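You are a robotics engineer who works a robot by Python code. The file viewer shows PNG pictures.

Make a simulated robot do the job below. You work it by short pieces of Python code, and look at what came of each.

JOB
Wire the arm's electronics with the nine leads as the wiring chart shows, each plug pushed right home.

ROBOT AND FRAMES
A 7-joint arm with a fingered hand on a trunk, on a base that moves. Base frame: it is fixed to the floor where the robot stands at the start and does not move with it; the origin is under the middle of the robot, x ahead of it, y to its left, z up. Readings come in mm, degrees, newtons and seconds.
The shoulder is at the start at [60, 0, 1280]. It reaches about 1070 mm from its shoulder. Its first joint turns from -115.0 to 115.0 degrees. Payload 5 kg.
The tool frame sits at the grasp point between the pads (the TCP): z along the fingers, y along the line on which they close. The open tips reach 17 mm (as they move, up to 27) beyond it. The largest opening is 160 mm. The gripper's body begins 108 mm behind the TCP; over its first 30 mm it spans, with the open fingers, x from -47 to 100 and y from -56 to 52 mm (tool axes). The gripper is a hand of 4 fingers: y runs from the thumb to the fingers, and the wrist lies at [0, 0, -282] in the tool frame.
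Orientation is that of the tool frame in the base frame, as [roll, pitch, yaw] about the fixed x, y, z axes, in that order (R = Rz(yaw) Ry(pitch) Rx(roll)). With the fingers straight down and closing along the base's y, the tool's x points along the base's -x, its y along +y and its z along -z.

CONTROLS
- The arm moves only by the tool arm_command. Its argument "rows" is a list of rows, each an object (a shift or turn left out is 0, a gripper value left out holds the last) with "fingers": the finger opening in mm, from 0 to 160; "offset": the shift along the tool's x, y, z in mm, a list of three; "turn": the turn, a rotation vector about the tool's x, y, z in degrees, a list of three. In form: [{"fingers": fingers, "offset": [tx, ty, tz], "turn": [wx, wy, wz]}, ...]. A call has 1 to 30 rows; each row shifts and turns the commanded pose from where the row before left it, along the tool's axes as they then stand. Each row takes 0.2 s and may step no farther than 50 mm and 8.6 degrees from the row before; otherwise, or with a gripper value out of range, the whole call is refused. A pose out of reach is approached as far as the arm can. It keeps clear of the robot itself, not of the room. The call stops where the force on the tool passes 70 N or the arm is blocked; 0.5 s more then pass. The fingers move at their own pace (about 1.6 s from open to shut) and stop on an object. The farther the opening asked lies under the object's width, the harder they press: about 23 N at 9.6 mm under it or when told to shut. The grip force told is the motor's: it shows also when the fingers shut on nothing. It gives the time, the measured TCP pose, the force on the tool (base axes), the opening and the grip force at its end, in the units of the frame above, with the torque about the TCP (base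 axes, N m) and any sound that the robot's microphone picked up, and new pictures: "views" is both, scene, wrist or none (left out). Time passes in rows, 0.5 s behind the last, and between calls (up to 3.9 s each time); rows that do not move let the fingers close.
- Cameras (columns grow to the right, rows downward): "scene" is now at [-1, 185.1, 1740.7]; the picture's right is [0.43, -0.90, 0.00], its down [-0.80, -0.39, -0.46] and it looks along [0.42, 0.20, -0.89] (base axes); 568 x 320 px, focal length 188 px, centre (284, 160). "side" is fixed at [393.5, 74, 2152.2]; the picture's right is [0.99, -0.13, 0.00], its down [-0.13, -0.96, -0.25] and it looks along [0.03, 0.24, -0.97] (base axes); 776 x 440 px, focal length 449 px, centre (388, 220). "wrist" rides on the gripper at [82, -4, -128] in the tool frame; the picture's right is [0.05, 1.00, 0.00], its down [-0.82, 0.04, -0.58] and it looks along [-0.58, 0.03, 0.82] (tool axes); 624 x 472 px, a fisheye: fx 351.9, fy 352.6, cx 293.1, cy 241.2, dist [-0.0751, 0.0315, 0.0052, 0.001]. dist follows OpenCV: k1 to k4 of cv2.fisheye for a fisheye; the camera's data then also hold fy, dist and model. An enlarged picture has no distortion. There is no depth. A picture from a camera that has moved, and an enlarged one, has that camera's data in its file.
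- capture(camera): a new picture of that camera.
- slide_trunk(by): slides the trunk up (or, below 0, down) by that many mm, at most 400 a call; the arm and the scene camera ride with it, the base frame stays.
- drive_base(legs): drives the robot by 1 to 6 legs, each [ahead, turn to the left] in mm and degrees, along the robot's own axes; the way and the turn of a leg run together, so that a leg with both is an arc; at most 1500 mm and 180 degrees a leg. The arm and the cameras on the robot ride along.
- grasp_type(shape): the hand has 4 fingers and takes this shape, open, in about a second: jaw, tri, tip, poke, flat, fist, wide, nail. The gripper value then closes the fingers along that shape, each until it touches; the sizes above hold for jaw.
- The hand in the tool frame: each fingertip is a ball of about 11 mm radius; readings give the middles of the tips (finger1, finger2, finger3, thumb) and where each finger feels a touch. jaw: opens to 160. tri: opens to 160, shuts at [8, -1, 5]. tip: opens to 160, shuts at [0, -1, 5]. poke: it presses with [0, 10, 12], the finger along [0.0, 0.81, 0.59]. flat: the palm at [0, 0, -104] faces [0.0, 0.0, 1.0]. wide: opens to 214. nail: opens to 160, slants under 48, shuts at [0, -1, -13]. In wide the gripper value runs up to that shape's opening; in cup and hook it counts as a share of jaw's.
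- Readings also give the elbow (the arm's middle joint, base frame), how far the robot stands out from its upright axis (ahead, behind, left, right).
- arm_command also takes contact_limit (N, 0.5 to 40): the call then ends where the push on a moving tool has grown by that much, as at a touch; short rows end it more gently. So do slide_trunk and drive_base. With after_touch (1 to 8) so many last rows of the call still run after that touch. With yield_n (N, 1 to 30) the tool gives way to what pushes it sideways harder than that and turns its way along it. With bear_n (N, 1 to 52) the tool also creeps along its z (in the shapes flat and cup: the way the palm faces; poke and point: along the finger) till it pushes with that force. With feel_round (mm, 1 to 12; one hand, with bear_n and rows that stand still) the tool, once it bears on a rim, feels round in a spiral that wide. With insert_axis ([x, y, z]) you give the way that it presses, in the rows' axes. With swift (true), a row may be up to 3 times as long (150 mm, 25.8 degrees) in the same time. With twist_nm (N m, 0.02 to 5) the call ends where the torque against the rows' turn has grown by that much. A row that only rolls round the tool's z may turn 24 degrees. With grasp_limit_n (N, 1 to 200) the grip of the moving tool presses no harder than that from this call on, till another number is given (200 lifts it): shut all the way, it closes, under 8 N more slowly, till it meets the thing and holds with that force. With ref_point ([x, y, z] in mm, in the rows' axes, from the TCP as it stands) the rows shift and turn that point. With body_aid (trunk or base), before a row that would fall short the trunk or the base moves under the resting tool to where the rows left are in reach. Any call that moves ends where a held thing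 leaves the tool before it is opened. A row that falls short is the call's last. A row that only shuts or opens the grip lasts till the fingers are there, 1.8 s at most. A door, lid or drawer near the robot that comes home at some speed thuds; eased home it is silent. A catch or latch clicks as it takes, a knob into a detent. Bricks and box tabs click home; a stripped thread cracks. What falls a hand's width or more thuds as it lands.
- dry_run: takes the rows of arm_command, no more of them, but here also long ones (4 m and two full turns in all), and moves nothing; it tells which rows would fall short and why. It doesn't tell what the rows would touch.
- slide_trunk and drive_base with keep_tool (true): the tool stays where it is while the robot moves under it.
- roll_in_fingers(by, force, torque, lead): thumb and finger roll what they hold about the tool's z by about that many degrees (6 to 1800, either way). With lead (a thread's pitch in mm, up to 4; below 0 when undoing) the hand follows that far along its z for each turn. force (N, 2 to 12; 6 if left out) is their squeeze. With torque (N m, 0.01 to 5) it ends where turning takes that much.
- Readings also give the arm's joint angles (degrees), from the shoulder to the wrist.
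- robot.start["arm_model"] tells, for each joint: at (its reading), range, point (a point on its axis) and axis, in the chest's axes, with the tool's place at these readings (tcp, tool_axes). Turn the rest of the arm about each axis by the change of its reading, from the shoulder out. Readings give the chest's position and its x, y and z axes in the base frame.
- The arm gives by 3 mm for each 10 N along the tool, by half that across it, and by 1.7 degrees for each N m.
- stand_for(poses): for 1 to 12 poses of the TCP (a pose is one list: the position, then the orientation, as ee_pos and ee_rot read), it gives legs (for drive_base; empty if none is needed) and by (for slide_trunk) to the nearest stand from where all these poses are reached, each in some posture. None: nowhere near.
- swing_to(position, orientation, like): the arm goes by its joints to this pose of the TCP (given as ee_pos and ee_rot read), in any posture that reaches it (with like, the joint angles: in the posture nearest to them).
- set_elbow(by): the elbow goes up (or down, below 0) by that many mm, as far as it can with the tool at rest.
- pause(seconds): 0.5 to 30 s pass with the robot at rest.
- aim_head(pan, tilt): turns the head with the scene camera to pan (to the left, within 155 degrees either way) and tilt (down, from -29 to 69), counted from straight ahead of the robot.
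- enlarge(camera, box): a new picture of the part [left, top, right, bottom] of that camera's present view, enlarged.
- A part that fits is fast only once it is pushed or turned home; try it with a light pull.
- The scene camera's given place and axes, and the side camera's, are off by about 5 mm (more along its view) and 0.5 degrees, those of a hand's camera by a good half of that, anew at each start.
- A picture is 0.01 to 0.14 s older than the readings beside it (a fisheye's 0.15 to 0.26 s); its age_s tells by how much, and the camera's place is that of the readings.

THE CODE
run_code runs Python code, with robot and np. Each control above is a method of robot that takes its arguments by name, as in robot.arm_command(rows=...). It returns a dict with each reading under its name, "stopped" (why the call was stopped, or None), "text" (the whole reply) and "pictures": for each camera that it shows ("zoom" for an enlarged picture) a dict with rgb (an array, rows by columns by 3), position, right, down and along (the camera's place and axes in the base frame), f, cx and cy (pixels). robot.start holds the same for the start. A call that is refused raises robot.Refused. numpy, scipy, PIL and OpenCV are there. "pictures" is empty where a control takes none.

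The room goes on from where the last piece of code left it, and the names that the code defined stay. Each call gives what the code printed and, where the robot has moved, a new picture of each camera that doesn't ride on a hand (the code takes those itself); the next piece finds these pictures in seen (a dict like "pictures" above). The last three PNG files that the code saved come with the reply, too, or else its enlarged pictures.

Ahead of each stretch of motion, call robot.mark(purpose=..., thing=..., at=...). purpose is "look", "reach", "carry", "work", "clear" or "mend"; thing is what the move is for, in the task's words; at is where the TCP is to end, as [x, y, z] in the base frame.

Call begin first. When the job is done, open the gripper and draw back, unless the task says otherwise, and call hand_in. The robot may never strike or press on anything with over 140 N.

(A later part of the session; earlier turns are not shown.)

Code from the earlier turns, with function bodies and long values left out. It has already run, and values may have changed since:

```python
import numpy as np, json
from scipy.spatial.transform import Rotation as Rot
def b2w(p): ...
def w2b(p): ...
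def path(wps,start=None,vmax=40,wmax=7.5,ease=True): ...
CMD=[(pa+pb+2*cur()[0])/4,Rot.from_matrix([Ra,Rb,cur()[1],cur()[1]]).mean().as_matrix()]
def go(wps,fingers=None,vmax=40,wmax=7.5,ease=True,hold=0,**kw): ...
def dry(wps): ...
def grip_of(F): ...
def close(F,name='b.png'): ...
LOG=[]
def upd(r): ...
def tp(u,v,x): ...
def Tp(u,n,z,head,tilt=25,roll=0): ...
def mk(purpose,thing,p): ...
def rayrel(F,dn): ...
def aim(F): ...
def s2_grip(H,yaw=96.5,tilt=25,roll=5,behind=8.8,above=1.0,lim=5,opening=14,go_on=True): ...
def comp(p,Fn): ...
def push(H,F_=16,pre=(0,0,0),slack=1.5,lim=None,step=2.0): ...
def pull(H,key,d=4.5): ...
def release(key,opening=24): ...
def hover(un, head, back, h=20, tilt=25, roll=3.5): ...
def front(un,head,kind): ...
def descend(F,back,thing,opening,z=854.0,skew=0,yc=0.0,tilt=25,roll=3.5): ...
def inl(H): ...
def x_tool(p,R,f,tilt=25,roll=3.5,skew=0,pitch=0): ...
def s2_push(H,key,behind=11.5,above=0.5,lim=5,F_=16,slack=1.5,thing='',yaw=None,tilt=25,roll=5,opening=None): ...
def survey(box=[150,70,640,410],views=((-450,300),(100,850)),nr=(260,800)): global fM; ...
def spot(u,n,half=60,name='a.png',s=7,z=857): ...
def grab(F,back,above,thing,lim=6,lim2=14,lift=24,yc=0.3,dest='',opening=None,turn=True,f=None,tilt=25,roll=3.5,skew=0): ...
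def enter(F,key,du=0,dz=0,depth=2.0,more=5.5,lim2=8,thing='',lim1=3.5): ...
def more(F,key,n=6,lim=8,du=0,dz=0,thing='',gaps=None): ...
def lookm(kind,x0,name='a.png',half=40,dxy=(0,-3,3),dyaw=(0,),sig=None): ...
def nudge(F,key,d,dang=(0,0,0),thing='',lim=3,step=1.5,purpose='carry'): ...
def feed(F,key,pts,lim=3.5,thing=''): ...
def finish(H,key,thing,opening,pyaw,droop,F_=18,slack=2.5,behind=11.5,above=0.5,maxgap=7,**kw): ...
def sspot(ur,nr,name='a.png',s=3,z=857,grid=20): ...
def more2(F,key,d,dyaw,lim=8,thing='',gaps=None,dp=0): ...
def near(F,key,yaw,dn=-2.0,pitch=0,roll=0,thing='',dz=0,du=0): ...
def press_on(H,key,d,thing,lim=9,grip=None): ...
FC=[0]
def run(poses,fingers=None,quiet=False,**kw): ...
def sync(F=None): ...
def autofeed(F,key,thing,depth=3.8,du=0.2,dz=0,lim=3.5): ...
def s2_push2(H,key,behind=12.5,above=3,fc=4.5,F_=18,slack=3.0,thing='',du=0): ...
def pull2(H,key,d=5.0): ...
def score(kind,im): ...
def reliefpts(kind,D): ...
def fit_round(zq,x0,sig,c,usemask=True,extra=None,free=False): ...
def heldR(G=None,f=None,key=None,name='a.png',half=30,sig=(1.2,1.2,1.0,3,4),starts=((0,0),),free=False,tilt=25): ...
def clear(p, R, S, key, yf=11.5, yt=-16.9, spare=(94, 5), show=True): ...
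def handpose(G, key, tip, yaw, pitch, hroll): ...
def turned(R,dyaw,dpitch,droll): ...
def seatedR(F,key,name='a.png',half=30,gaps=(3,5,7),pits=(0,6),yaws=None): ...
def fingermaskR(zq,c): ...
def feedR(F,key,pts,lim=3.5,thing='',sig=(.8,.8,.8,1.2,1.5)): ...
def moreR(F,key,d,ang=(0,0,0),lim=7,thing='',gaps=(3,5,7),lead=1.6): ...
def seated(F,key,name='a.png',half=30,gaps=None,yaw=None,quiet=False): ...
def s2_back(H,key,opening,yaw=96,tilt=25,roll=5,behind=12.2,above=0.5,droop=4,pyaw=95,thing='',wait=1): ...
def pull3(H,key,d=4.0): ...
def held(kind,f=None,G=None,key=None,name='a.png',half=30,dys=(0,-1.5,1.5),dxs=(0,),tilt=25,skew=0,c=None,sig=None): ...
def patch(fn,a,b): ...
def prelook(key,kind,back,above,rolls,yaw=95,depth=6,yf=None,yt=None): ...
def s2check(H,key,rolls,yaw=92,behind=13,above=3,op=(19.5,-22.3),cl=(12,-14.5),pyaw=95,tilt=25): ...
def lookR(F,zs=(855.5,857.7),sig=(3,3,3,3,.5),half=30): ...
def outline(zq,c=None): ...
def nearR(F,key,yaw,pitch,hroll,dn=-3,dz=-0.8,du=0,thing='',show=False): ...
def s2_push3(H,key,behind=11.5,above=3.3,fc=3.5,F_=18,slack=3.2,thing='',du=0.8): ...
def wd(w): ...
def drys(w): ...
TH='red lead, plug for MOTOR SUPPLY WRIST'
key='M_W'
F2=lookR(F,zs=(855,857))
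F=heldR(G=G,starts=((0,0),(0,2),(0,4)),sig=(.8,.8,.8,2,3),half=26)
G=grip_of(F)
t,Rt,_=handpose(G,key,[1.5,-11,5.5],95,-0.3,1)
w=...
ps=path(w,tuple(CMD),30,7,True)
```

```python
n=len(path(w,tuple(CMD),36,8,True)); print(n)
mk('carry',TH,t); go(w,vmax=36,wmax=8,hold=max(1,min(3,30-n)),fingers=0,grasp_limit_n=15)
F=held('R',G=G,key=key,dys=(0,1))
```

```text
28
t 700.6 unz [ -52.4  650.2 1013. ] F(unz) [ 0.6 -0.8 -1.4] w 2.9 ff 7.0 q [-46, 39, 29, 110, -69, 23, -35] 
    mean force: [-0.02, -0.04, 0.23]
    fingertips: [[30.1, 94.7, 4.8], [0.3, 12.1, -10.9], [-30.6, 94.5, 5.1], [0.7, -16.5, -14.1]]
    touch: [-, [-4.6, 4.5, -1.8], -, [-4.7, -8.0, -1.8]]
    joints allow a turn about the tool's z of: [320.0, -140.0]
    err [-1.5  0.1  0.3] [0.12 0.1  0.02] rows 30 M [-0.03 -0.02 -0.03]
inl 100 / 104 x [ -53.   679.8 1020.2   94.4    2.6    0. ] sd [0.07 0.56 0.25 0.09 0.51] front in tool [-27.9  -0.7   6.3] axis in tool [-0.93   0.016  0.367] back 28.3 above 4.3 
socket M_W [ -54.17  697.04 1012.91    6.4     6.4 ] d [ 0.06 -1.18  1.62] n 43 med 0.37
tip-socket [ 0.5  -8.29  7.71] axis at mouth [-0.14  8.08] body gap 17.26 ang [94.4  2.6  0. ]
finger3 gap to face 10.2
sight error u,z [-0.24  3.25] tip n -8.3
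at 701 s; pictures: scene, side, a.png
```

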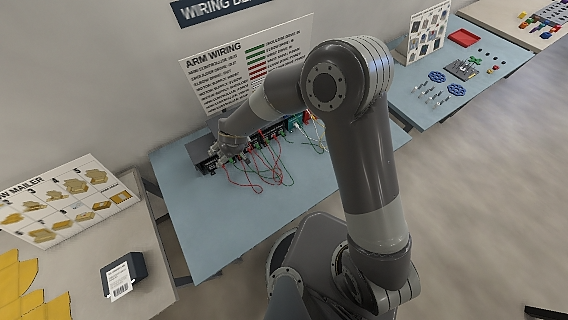

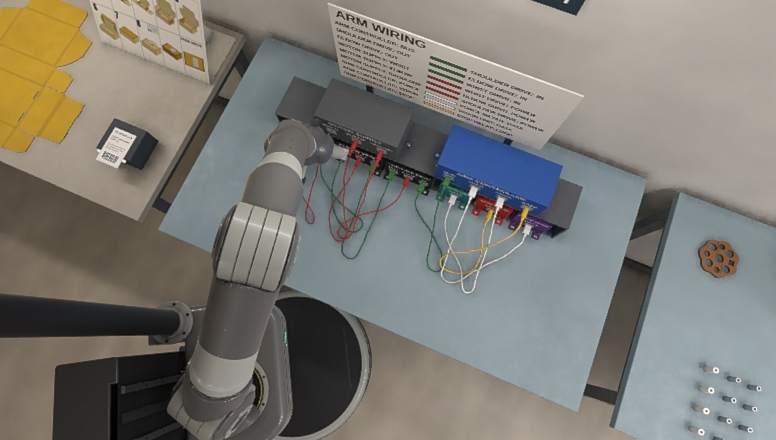

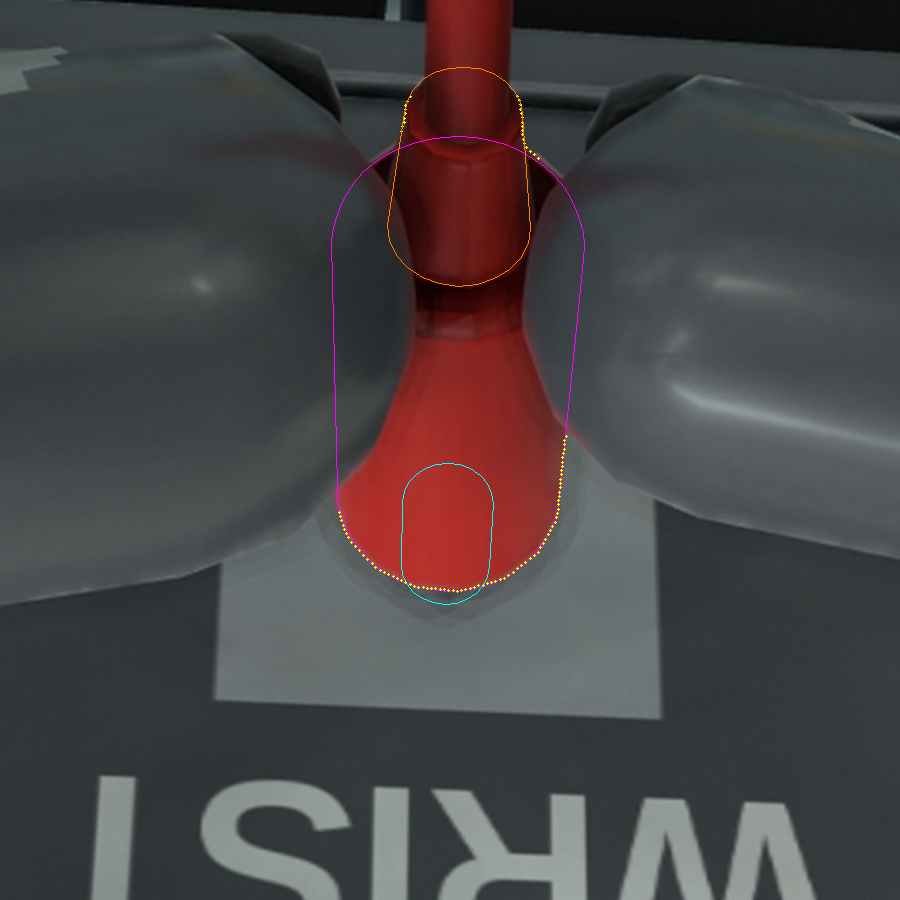

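```python
print(FC)
for l in LOG[-130:]:
    print(l['t'], w2b(np.array(l['ee_pos'])).round(0), w2b(np.array(l['contact_force'])).round(1), l['gripper_width'], l['finger_force'], 'STOP' if l['stopped'] else '', l.get('heard','') or '')
```

```text
[0]
473.9 [401. 287. 855.] [-0.1 -0.3  0. ] 22.8 0.0  
474.5 [400. 288. 856.] [-0.8  0.2  0.1] 22.8 0.1  
475.8 [400. 287. 857.] [1.  0.8 2.3] 9.1 6.0  
476.5 [399. 288. 857.] [1.7 1.  2.7] 8.2 6.6  
477.4 [400. 286. 866.] [ 1.2  0.3 -0.3] 8.2 6.0  
478.4 [399. 287. 881.] [-0.7 -0.  -0.9] 6.2 14.1  
485.7 [ 75. 652. 889.] [-0.2  0.3  0.2] 5.7 13.8  
486.4 [ 75. 652. 889.] [ 0.3 -0.4  0.3] 5.7 13.9  
487.4 [ 73. 654. 888.] [-0.5 -0.9  0.4] 5.7 14.7  
489.0 [ 72. 660. 885.] [-0.2 -2.7  0.4] 5.7 14.1  
490.4 [ 72. 665. 886.] [-1.  -8.2  0.7] 5.7 14.5  
492.0 [ 72. 654. 879.] [-0.3  0.4  0.2] 20.1 0.0  
492.9 [ 72. 655. 877.] [ 0.1  0.8 -0.5] 8.2 4.3  
495.4 [ 69. 664. 879.] [  1.  -11.4   0. ] 5.4 0.1  snap
496.3 [ 69. 663. 877.] [-0.6  2.2  1. ] 0.1 2.6  
497.6 [ 70. 660. 876.] [-1.2  2.6  0.7] 0.4 4.9  
499.3 [ 67. 646. 898.] [0.3 0.2 0.3] 20.5 0.0  
505.3 [-349.  436.  872.] [-0.1  0.5  0.1] 20.0 0.1  
506.4 [-353.  428.  855.] [ 0.3  0.2 -0.1] 20.0 0.1  
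507.5 [-352.  430.  853.] [ 0.6 -0.6  1.4] 20.1 0.1 STOP 
509.0 [-351.  431.  853.] [1.7 0.3 3. ] 4.8 8.3  
509.7 [-351.  431.  853.] [2.5 0.8 3.9] 4.8 8.2  
510.6 [-351.  431.  861.] [ 0.5 -0.3  3. ] 4.1 6.6  
511.7 [-350.  431.  879.] [ 0.4  1.3 -0.6] 2.5 6.6  
518.2 [-130.  650.  886.] [ 0.1 -0.3 -0.6] 2.6 6.7  
518.8 [-130.  650.  886.] [-0.8  0.5  0.5] 2.6 7.1  
520.0 [-132.  656.  885.] [ 0.4 -0.8  0.5] 2.6 6.9  
521.9 [-133.  663.  884.] [ 1.2 -2.6 -0.4] 2.6 15.0  
523.5 [-134.  667.  881.] [ 1.9 -9.8  0.9] 2.6 14.9  
525.4 [-133.  656.  878.] [ 0.2 -0.3 -0.3] 11.2 0.1  
526.3 [-135.  659.  878.] [-0.4 -0.8  0.5] 3.3 0.1  
528.4 [-135.  665.  879.] [  1.9 -17.4  -0.3] 4.3 0.0  snap
529.8 [-136.  662.  880.] [1.2 0.6 0.8] 0.8 2.7  
530.6 [-136.  659.  879.] [-1.2  1.2  0. ] 0.7 3.2  
532.3 [-137.  649.  899.] [ 0.   0.  -0.3] 15.4 0.1  
538.8 [116. 380. 873.] [ 0.4 -0.2 -0.4] 20.4 0.1  
539.0 [116. 380. 873.] [ 0.4  0.  -0.3] 20.4 0.1  
540.2 [120. 383. 859.] [-0.7 -0.   0.6] 20.4 0.0  
540.8 [120. 384. 857.] [-0.   0.2 -0.3] 20.4 0.0  
542.2 [120. 385. 857.] [0.7 2.1 2.9] 9.2 5.2  
543.0 [119. 385. 857.] [0.9 3.6 2.8] 8.6 6.2  
543.9 [119. 384. 867.] [0.1 0.9 0.8] 8.3 6.0  
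544.8 [120. 383. 881.] [ 0.7 -0.3  0.2] 7.2 13.8  
551.2 [-84. 620. 908.] [ 0.3 -0.4 -0.6] 7.2 13.8  
552.3 [-81. 650. 892.] [ 0.7 -0.4 -0.2] 7.1 13.7  
553.8 [-83. 655. 886.] [0.6 0.7 0.1] 7.1 14.2  
555.8 [-84. 662. 886.] [-0.1 -1.  -0.4] 7.1 13.7 STOP 
557.0 [-83. 664. 887.] [ 0.4 -6.6  0.1] 7.2 14.1  
558.0 [-86. 665. 887.] [-0.2 -9.7  0.7] 7.3 13.5  
559.6 [-86. 656. 878.] [ 0.4 -0.7  0.4] 19.5 0.1  
561.1 [-84. 655. 877.] [ 0.6 -0.  -0.7] 4.0 0.1  
563.5 [-84. 664. 878.] [  0.9 -13.1  -1.2] 5.1 0.1  snap
564.4 [-84. 663. 878.] [-1.5  1.5  0.9] 0.0 2.8  
565.5 [-84. 659. 878.] [-1.2  5.  -0.1] 0.0 5.0  
567.8 [-87. 646. 898.] [-0.   0.7  0.8] 19.4 0.0  
574.3 [139. 409. 876.] [-0.6 -0.5  0.3] 21.4 0.0  
574.8 [139. 409. 875.] [-0.1 -0.5 -1.1] 21.4 0.0  
576.0 [144. 407. 857.] [ 0.2  0.5 -0.4] 21.4 0.0  
576.7 [143. 406. 856.] [0.5 0.8 0.4] 21.4 0.0  
578.1 [144. 407. 856.] [1.4 0.  5.8] 9.7 5.3  
578.5 [144. 407. 857.] [0.5 1.9 6.5] 8.9 5.3  
579.4 [143. 407. 865.] [0.4 0.6 1.8] 7.5 6.1  
580.3 [143. 407. 880.] [ 0.6 -0.6  0. ] 6.7 14.0  
586.8 [-24. 619. 909.] [0.1 0.2 0. ] 6.7 13.9  
587.9 [-22. 646. 891.] [-0.2  0.3 -0.2] 6.7 13.6  
589.3 [-23. 657. 890.] [-0.4 -0.3 -0.9] 6.7 14.1  
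590.3 [-22. 658. 887.] [-0.4  0.5 -0.5] 6.7 14.2  
591.8 [-24. 662. 887.] [ 0.5 -2.7  0.6] 6.7 13.7  
593.3 [-24. 665. 887.] [-0.6 -6.6  0.5] 6.7 13.9  
595.7 [-22. 659. 879.] [-0.1 -0.4  0.3] 19.4 0.0  
596.6 [-23. 656. 878.] [-0.8  0.5  0.3] 7.2 11.6  
599.1 [-25. 665. 879.] [  1.2 -17.4  -1.2] 4.7 0.0  snap
601.1 [-25. 663. 879.] [-0.9 -0.8  0.1] 0.1 3.3  
602.3 [-26. 661. 879.] [-3.6  0.2  2.1] 0.1 5.3  
604.2 [-27. 646. 898.] [ 0.3 -1.   0.2] 21.2 0.1  
609.6 [615. 501. 876.] [-0.2  1.1 -0.4] 18.2 0.0  
611.2 [623. 499. 856.] [-0.9  0.3 -0.3] 18.2 0.1  
611.8 [623. 500. 854.] [0.1 0.5 0. ] 18.2 0.1  
613.2 [621. 501. 856.] [0.8 1.3 2.5] 4.7 8.0  
613.6 [621. 501. 856.] [-0.4  1.2  3.8] 4.7 8.0  
614.4 [621. 500. 865.] [-0.6  0.4  0.3] 4.7 7.9  
615.5 [622. 500. 879.] [0.6 1.2 0.1] 2.3 14.9  
616.8 [621. 500. 856.] [-0.8 -0.5  1.9] 2.2 15.2  
618.7 [624. 500. 864.] [-0.8 -6.1 14.6] 14.2 0.1  
620.6 [616. 501. 872.] [-0.1 -0.6  0.1] 20.1 0.0  
622.0 [613. 498. 856.] [-0.5  0.6  0. ] 17.1 0.0  
622.9 [616. 502. 852.] [ 0.3  0.5 -0.5] 17.1 0.1  
624.4 [616. 504. 854.] [-0.8  2.   4.4] 5.1 7.7  
624.8 [615. 505. 854.] [-0.3  1.5  4.3] 5.1 8.5  
625.7 [616. 503. 863.] [-0.9  1.2  1.3] 4.9 8.2  
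626.8 [616. 503. 877.] [ 0.8 -0.6 -0.6] 2.9 10.4  
633.4 [ 101.  650. 1014.] [0.1 0.5 0.2] 2.8 15.3  
634.5 [  97.  655. 1008.] [-0.9 -0.2 -0.4] 2.8 15.1  
635.9 [  98.  661. 1010.] [-0.9 -0.4  0.6] 2.8 14.7  
637.8 [  98.  667. 1010.] [ 1.9 -8.2  0.5] 2.7 14.8  
638.7 [  97.  667. 1008.] [ 2.9 -7.7  0.8] 2.6 15.4  
640.6 [  92.  660. 1002.] [-0.1 -1.1 -1.3] 11.4 0.0  
642.1 [  95.  659. 1003.] [-0.3 -0.2  1.2] 4.0 0.0  
644.1 [  95.  665. 1003.] [  2.3 -12.6   0.6] 4.3 0.0  snap
645.7 [  95.  659. 1006.] [ 0.1 -0.   1.2] 0.0 3.3  
646.6 [  95.  660. 1003.] [ 0.6 -1.2  0. ] 3.0 0.0  
648.5 [  96.  664. 1003.] [  3.  -20.3   1.8] 5.0 0.0  
650.0 [  95.  660. 1000.] [-0.8  1.1  0.9] 0.0 2.4  
651.7 [  94.  648. 1022.] [ 0.5 -0.1 -0.2] 15.6 0.1  
656.3 [ 32. 400. 872.] [0.3 0.2 0.3] 18.3 0.2  
657.7 [ 37. 400. 857.] [ 0.1 -0.9 -0.3] 18.3 0.0  
658.3 [ 39. 403. 853.] [-0.4 -1.1  0.4] 18.3 0.1  
659.8 [ 38. 402. 853.] [-0.3  1.9  3.8] 3.1 8.0  
660.2 [ 38. 402. 853.] [-0.4  1.4  3.8] 3.1 8.3  
661.1 [ 37. 404. 864.] [-1.2  0.8  1. ] 3.1 7.5  
662.0 [ 36. 405. 878.] [ 0.8  0.6 -0.8] 2.8 15.5  
666.3 [  24.  651. 1014.] [0.3 0.2 0.2] 2.8 15.4  
667.5 [  24.  655. 1009.] [0.  0.7 0.6] 2.8 15.3  
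669.1 [  24.  661. 1009.] [-0.3  0.2 -0.6] 2.8 15.1  
671.1 [  21.  668. 1007.] [ 1.1 -7.1  0.2] 2.8 14.8  
672.6 [  21.  669. 1007.] [ 1.3 -2.5  0.5] 2.8 14.5 STOP 
673.5 [  22.  668. 1004.] [ 2.  -7.5  2.6] 2.6 14.9  
675.4 [  21.  657. 1002.] [-0.4 -0.7 -0.1] 11.9 0.3  
676.9 [  21.  657. 1001.] [ 0.4 -0.   0.1] 3.9 0.1  
679.2 [  21.  664. 1003.] [  1.5 -16.9  -1.6] 4.4 0.1  snap
680.5 [  20.  663. 1005.] [0.7 2.  0.7] 0.0 3.0  
682.4 [  17.  650. 1027.] [ 0.1 -0.1  0.1] 16.3 0.1  
688.5 [-301.  411.  872.] [-0.8 -0.2  0.4] 19.3 0.0  
689.6 [-300.  413.  856.] [0.5 0.5 0. ] 18.4 0.1  
690.4 [-301.  409.  852.] [-0.6  0.1  2.4] 18.5 0.1  
691.9 [-300.  410.  852.] [ 0.7 -0.6  2.8] 5.4 7.8  
692.6 [-300.  410.  852.] [1.7 0.5 4.3] 4.5 7.7  
693.5 [-299.  409.  860.] [ 0.9 -0.   1.9] 4.0 7.1  
694.3 [-301.  410.  873.] [-0.8 -0.1  0.6] 3.5 6.3  
700.6 [ -52.  650. 1013.] [ 0.6 -0.8 -1.4] 2.9 7.0
at 701 s; pictures: none, as the robot has not moved
```

```python
F=nearR(F,key,94.5,0.3,1,dn=-3.4,dz=-1.2,du=0.1,thing=TH)
```

```text
t 701.9 unz [ -50.   655.9 1008. ] F(unz) [-1.3  0.5  0.8] w 2.9 ff 7.0 q [-44, 42, 32, 107, -66, 28, -42] 
    mean force: [-0.18, -0.22, 0.01]
    fingertips: [[30.1, 94.7, 4.8], [0.3, 12.1, -10.9], [-30.2, 94.9, 5.4], [0.7, -16.5, -14.1]]
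    touch: [-, [-5.3, 5.3, -1.1], -, [-4.9, -8.1, -1.3]]
    joints allow a turn about the tool's z of: [320.0, -130.0]
    err [0.8 1.1 0.8] [ 0.02  0.03 -0.13] rows 5 M [0.   0.   0.01]
inl 97 / 103 x [ -53.   686.1 1013.8   94.2    0.5    0. ] sd [0.06 0.41 0.2  0.1  0.5 ] front in tool [-27.9  -0.7   6.2] axis in tool [-0.931  0.013  0.366] back 28.2 above 4.4 
socket M_W [ -55.27  697.13 1011.55    6.4     6.4 ] d [-1.04 -1.08  0.27] n 51 med 0.17
tip-socket [ 1.63 -2.04  2.38] axis at mouth [1.48 2.39] body gap 11.01 ang [94.2  0.5  0. ]
finger3 gap to face 4.0
sight error u,z [1.41 1.01] tip n -2.0
{'thumb': 19.5, 'finger': 67.2, 'spare': 100.3, 'th_cable': 18.2, 'fi_cable': 69.9, 'face': 4.8, 'table': 133.7}
at 702 s; pictures: scene, side, a.png, b.png
```

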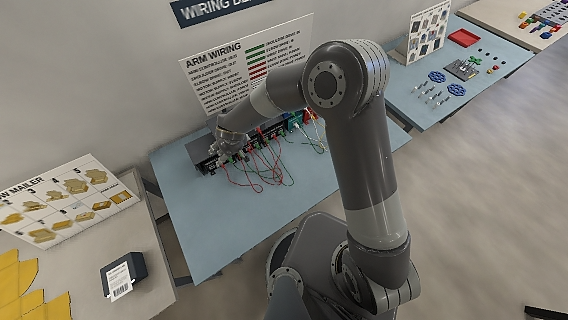

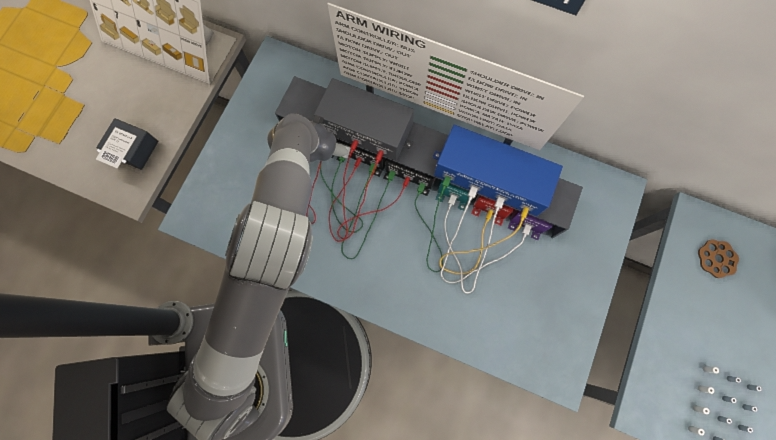

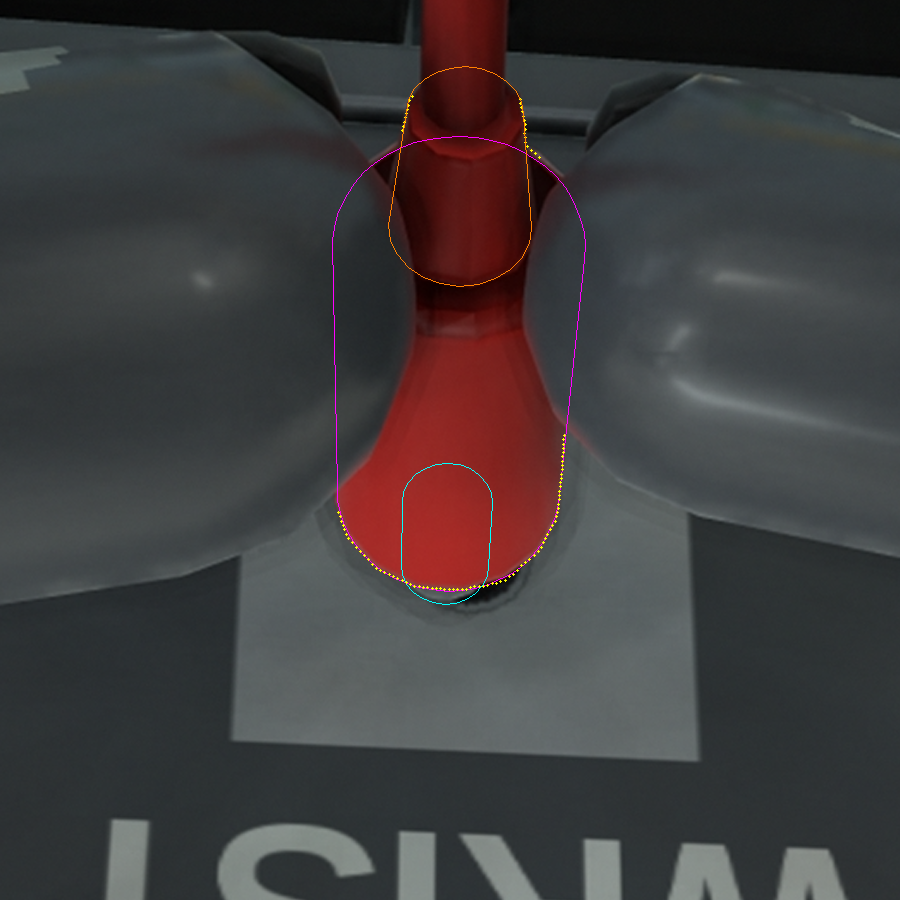

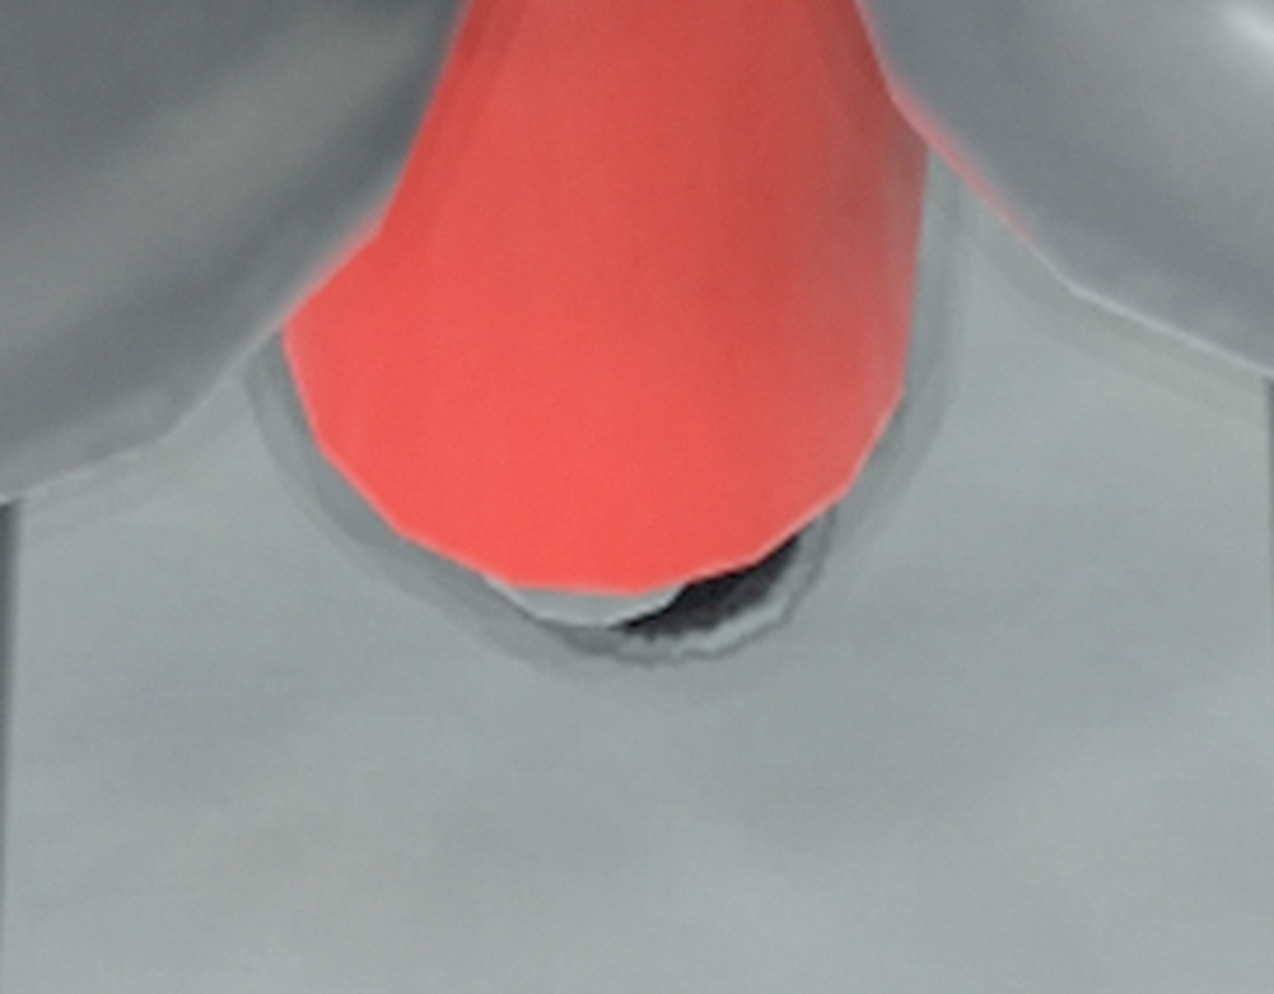

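```python
from PIL import Image
c=robot.capture(camera='wrist')['pictures']['wrist']; Image.fromarray(c['rgb']).resize((1248,944),Image.BICUBIC).save('a.png')
z=robot.enlarge(camera='scene',box=[180,105,280,180])['pictures']['zoom']; Image.fromarray(z['rgb']).save('b.png')
```

```text
at 702 s; pictures: a.png, b.png
```

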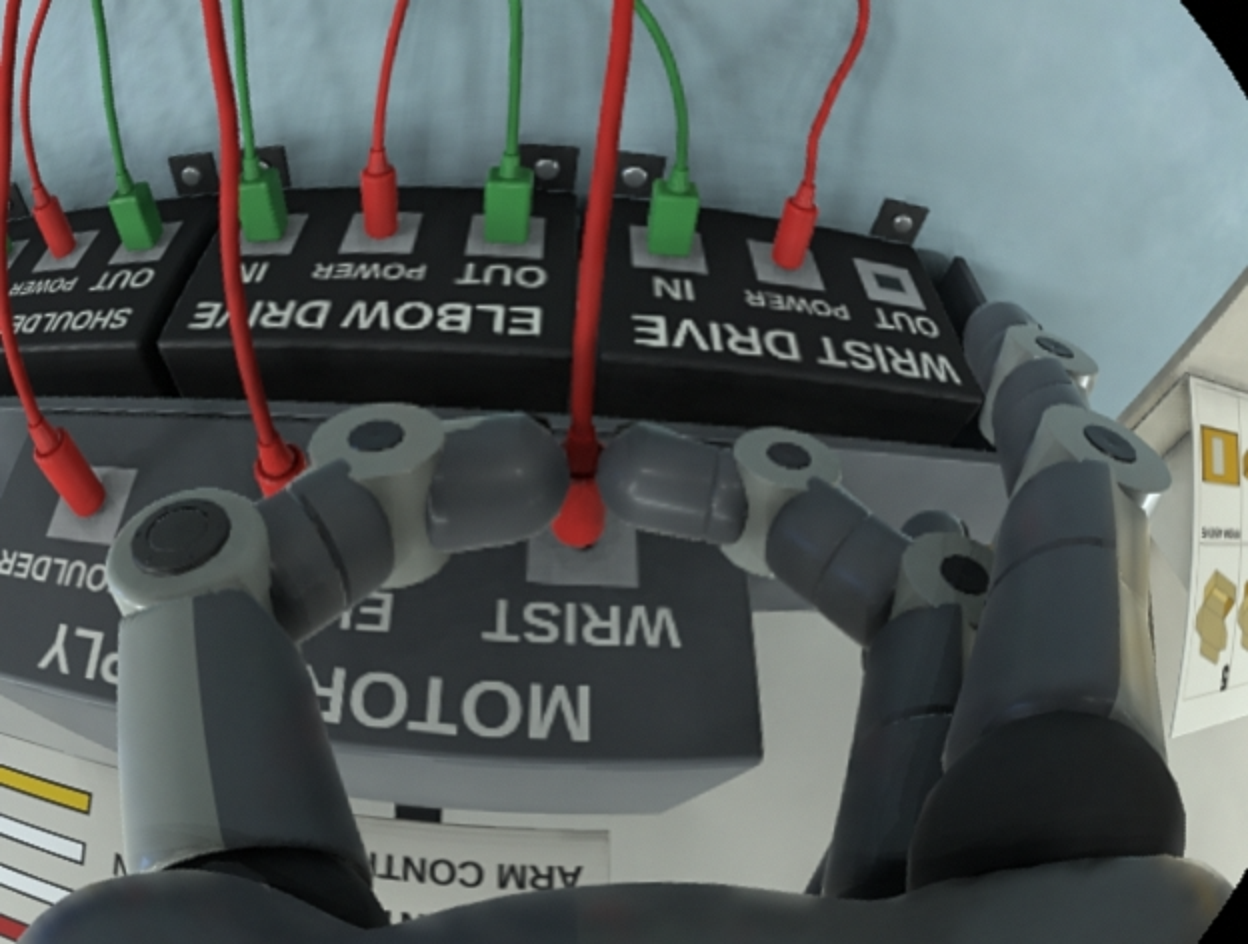

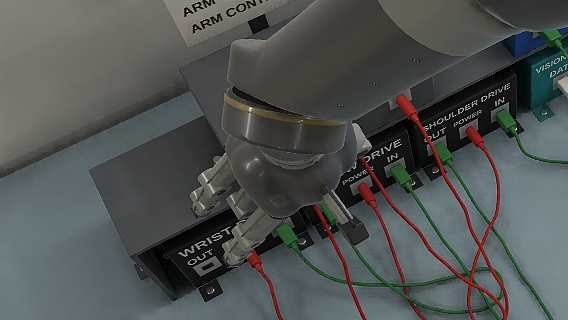

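```python
G=grip_of(F); p0,R0=CMD; tipw=F['P']+F['R'][:,0]*F['D']['Lt']; arm=F['tcp'][0]-tipw
def about(dyaw,d):
    Rz=Rot.from_rotvec([0,0,np.radians(dyaw)]).as_matrix(); return (p0+(Rz@arm-arm)+b2w(d),Rz@R0)
ps=[about(-1.2,[-0.9,0.2,-1.1]),about(-2.2,[-1.6,0.6,-2.0]),about(-2.2,[-1.6,1.6,-2.1]),about(-2.2,[-1.65,2.7,-2.1]),about(-2.2,[-1.7,3.6,-2.1])]; ps+=[ps[-1]]
mk('work',TH,ps[-1][0]); r=run(ps,fingers=0,contact_limit=3.5)
F=heldR(G=G,key=key,sig=(.6,.6,.6,1.2,1.5)); close(F); clear(*F['tcp'],F['S'],key)
```

```text
t 703.6 unz [ -54.   660.  1008.3] F(unz) [ 0.7  0.3 -0.7] w 2.9 ff 7.2 q [-45, 42, 31, 106, -66, 28, -40] 
    fingertips: [[30.1, 94.7, 4.8], [0.3, 12.1, -10.9], [-30.2, 94.9, 5.4], [0.7, -16.5, -14.1]]
    touch: [-, [-5.8, 4.9, -1.3], -, [-5.0, -7.7, -1.5]]
    joints allow a turn about the tool's z of: [310.0, -130.0]
    err [-0.   1.7  3.2] [0.02 0.03 0.27] rows 6 M [0.03 0.02 0.01]
inl 99 / 103 x [ -53.7  689.  1013.1   92.3    0.8    0. ] sd [0.06 0.49 0.24 0.1  0.58] front in tool [-27.9  -0.7   6.1] axis in tool [-0.934  0.013  0.357] back 28.2 above 4.2 
socket M_W [ -54.85  696.36 1011.73    6.4     6.4 ] d [-0.62 -1.85  0.45] n 46 med 0.4
tip-socket [0.81 1.61 1.5 ] axis at mouth [0.88 1.48] body gap 7.38 ang [92.3  0.8  0. ]
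finger3 gap to face -3.0
sight error u,z [0.9 2.1] tip n 1.6
{'thumb': 19.6, 'finger': 68.6, 'spare': 97.3, 'th_cable': 19.4, 'fi_cable': 72.0, 'face': -2.2, 'table': 132.7}
at 704 s; pictures: scene, side, a.png, b.png
```

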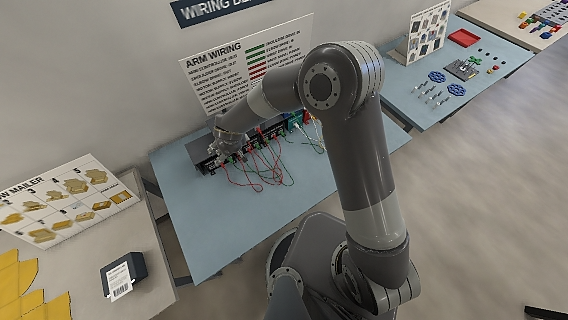

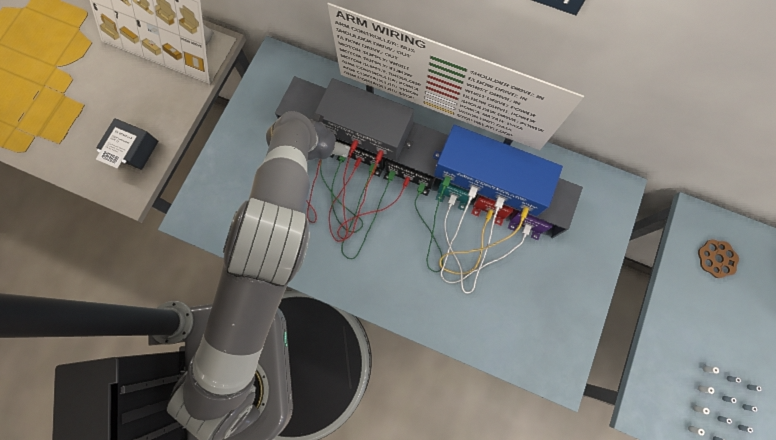

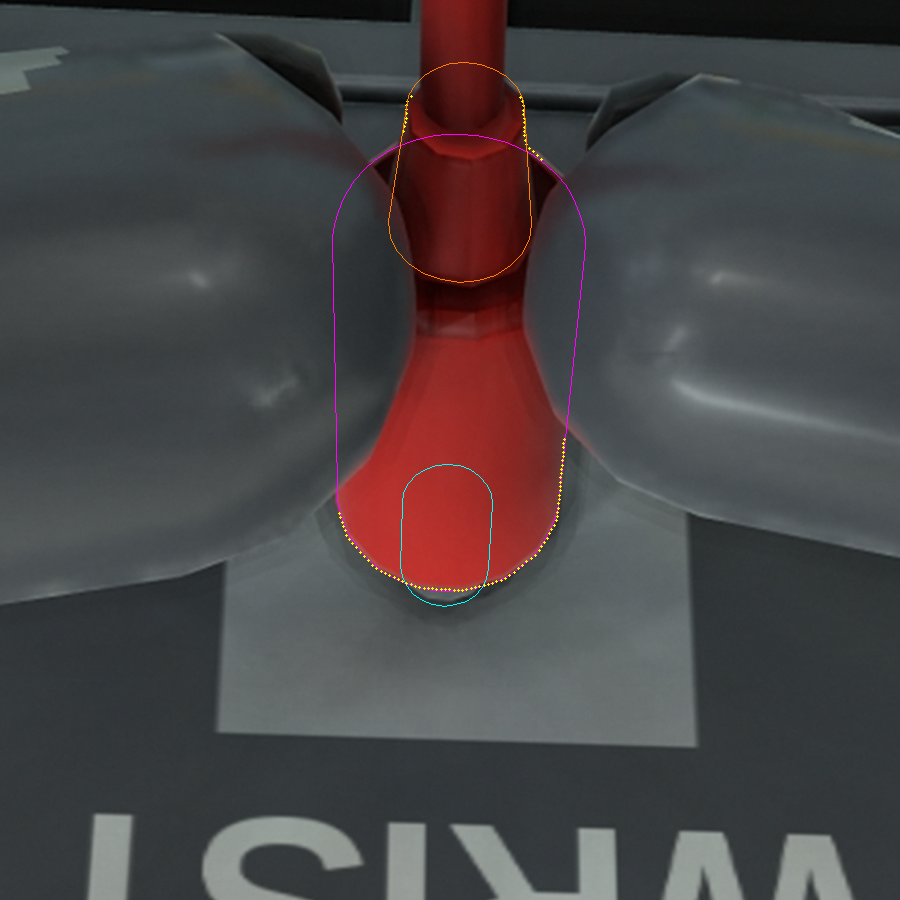

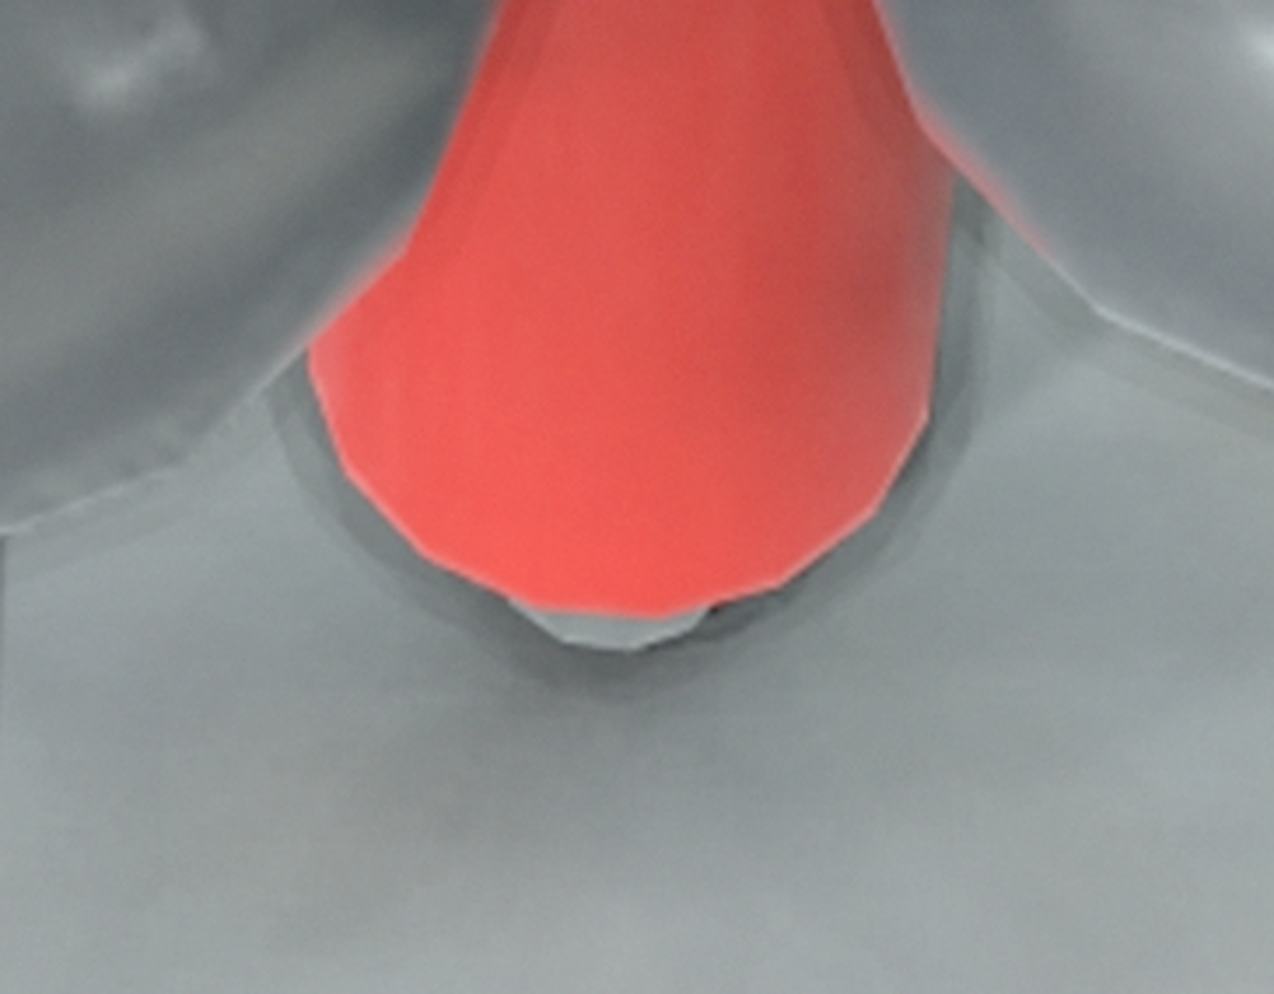

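```python
F=feedR(F,key,[(-0.6,-0.3,-1.3),(-0.9,-0.2,-2.1),(-0.9,0.6,-2.1),(-0.9,1.4,-2.1)],lim=3.5,thing=TH,sig=(.6,.6,.6,1.2,1.5))
```

```text
t 704.7 unz [ -54.5  660.1 1005. ] F(unz) [ 0.3 -0.7 -0.9] w 3.1 ff 6.6 q [-46, 42, 31, 106, -67, 28, -39] 
    fingertips: [[30.1, 94.7, 4.8], [0.3, 12.1, -10.9], [-30.2, 94.9, 5.4], [0.7, -16.5, -14.1]]
    touch: [-, [-5.3, 5.4, -1.9], -, [-4.4, -8.4, -2.0]]
    joints allow a turn about the tool's z of: [310.0, -130.0]
    err [0.4 0.4 2. ] [0.02 0.12 0.3 ] rows 5 M [-0.03 -0.02 -0.01]
inl 103 / 109 x [ -54.1  688.9 1010.4   92.3    2.     0. ] sd [0.06 0.49 0.23 0.09 0.54] front in tool [-28.1  -0.8   5.4] axis in tool [-0.941  0.012  0.338] back 28.3 above 4.4 
socket M_W [ -54.39  696.2  1011.74    6.4     6.4 ] d [-0.15 -2.01  0.45] n 64 med 0.3
tip-socket [-0.11  1.65 -1.04] axis at mouth [-0.04 -1.1 ] body gap 7.33 ang [92.3  2.   0. ]
finger3 gap to face -2.9
sight error u,z [-0.02 -0.46] tip n 1.7
{'thumb': 18.5, 'finger': 69.3, 'spare': 94.2, 'th_cable': 17.6, 'fi_cable': 72.7, 'face': -2.1, 'table': 129.2}
at 705 s; pictures: scene, side, a.png, b.png
```

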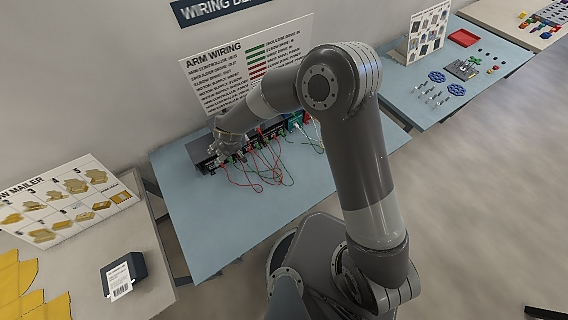

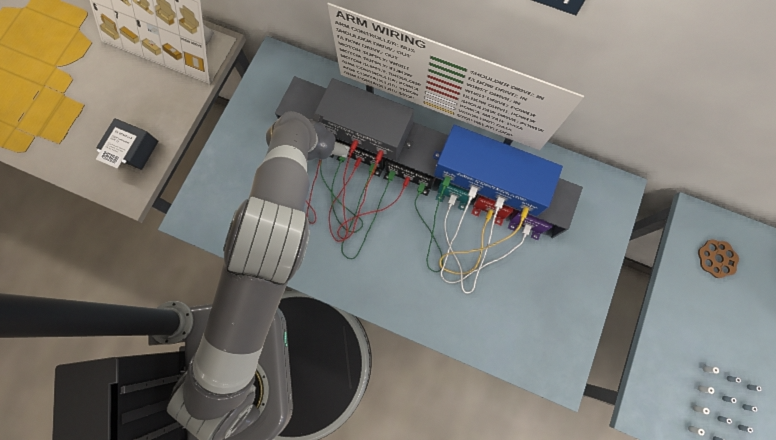

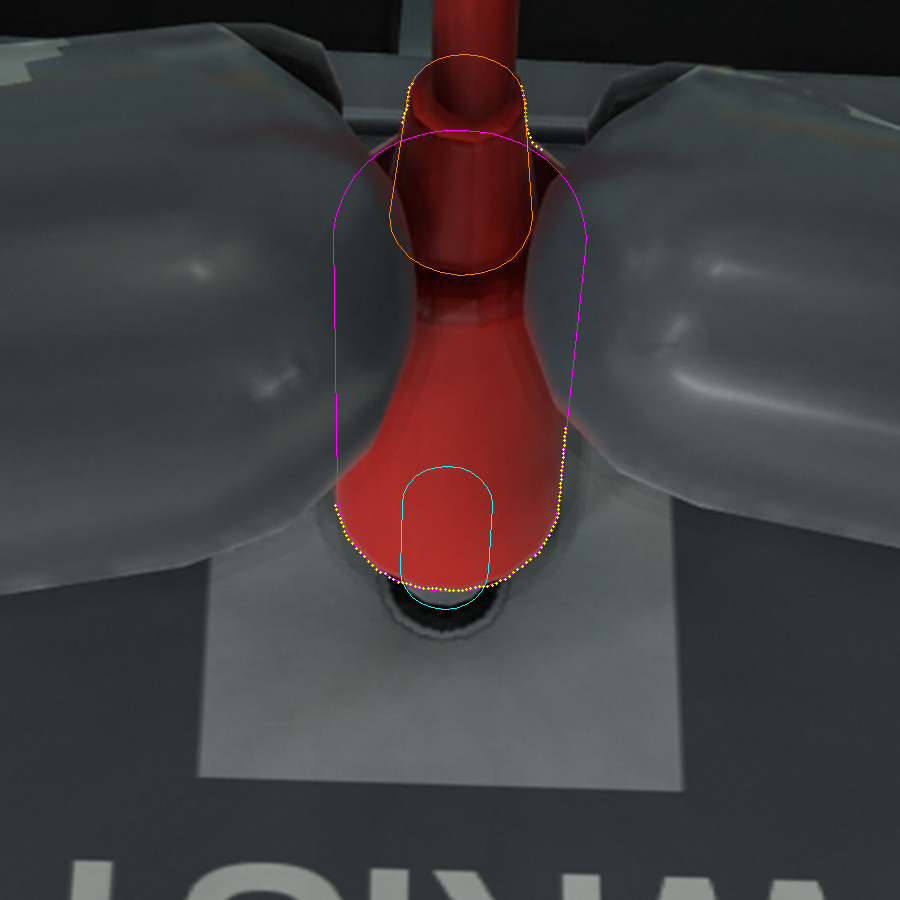

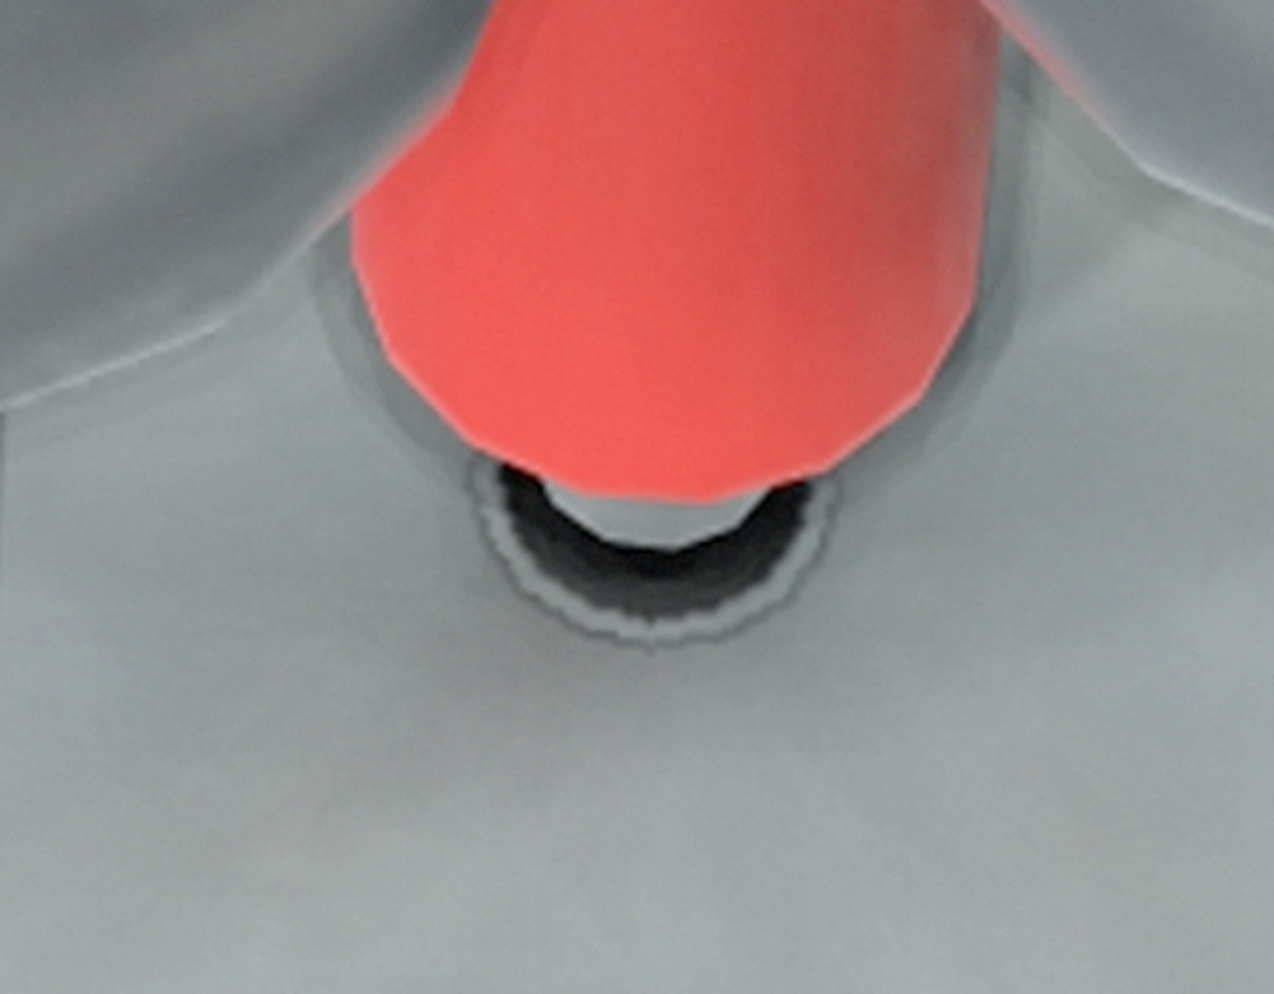

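```python
H=moreR(F,key,(-0.7,5.6,1.2),(0,0,0),lim=7,thing=TH)
```

```text
t 706.1 unz [ -53.7  663.7 1005.6] F(unz) [ 0.1 -5.2 -0.3] w 2.7 ff 14.9 q [-46, 43, 31, 105, -66, 29, -40] 
    fingertips: [[30.1, 94.7, 4.8], [0.3, 12.1, -10.9], [-30.2, 94.9, 5.4], [0.7, -16.5, -14.1]]
    touch: [-, [-3.7, 5.0, -1.8], -, [-4.6, -7.9, -1.3]]
    joints allow a turn about the tool's z of: [310.0, -130.0]
    err [ 1.8 -1.6  1.4] [0.02 0.03 0.27] rows 6 M [ 0.05 -0.03  0.  ]
inl 100 / 103 sd [0.05 0.4  0.17 0.1  0.66] front in tool [-27.3  -1.1   5.3] rear in tool [-0.9 -1.1 -4.2]
tip-socket [0.11 3.28 0.11] axis at mouth [ 0.18 -0.01] body gap 5.71 ang [91.3  2.1  0. ]
finger3 gap to face -5.5
{'thumb': 18.2, 'finger': 69.4, 'spare': 94.7, 'th_cable': 18.7, 'fi_cable': 73.1, 'face': -4.7, 'table': 130.7}
at 706 s; pictures: scene, side, a.png, b.png
```

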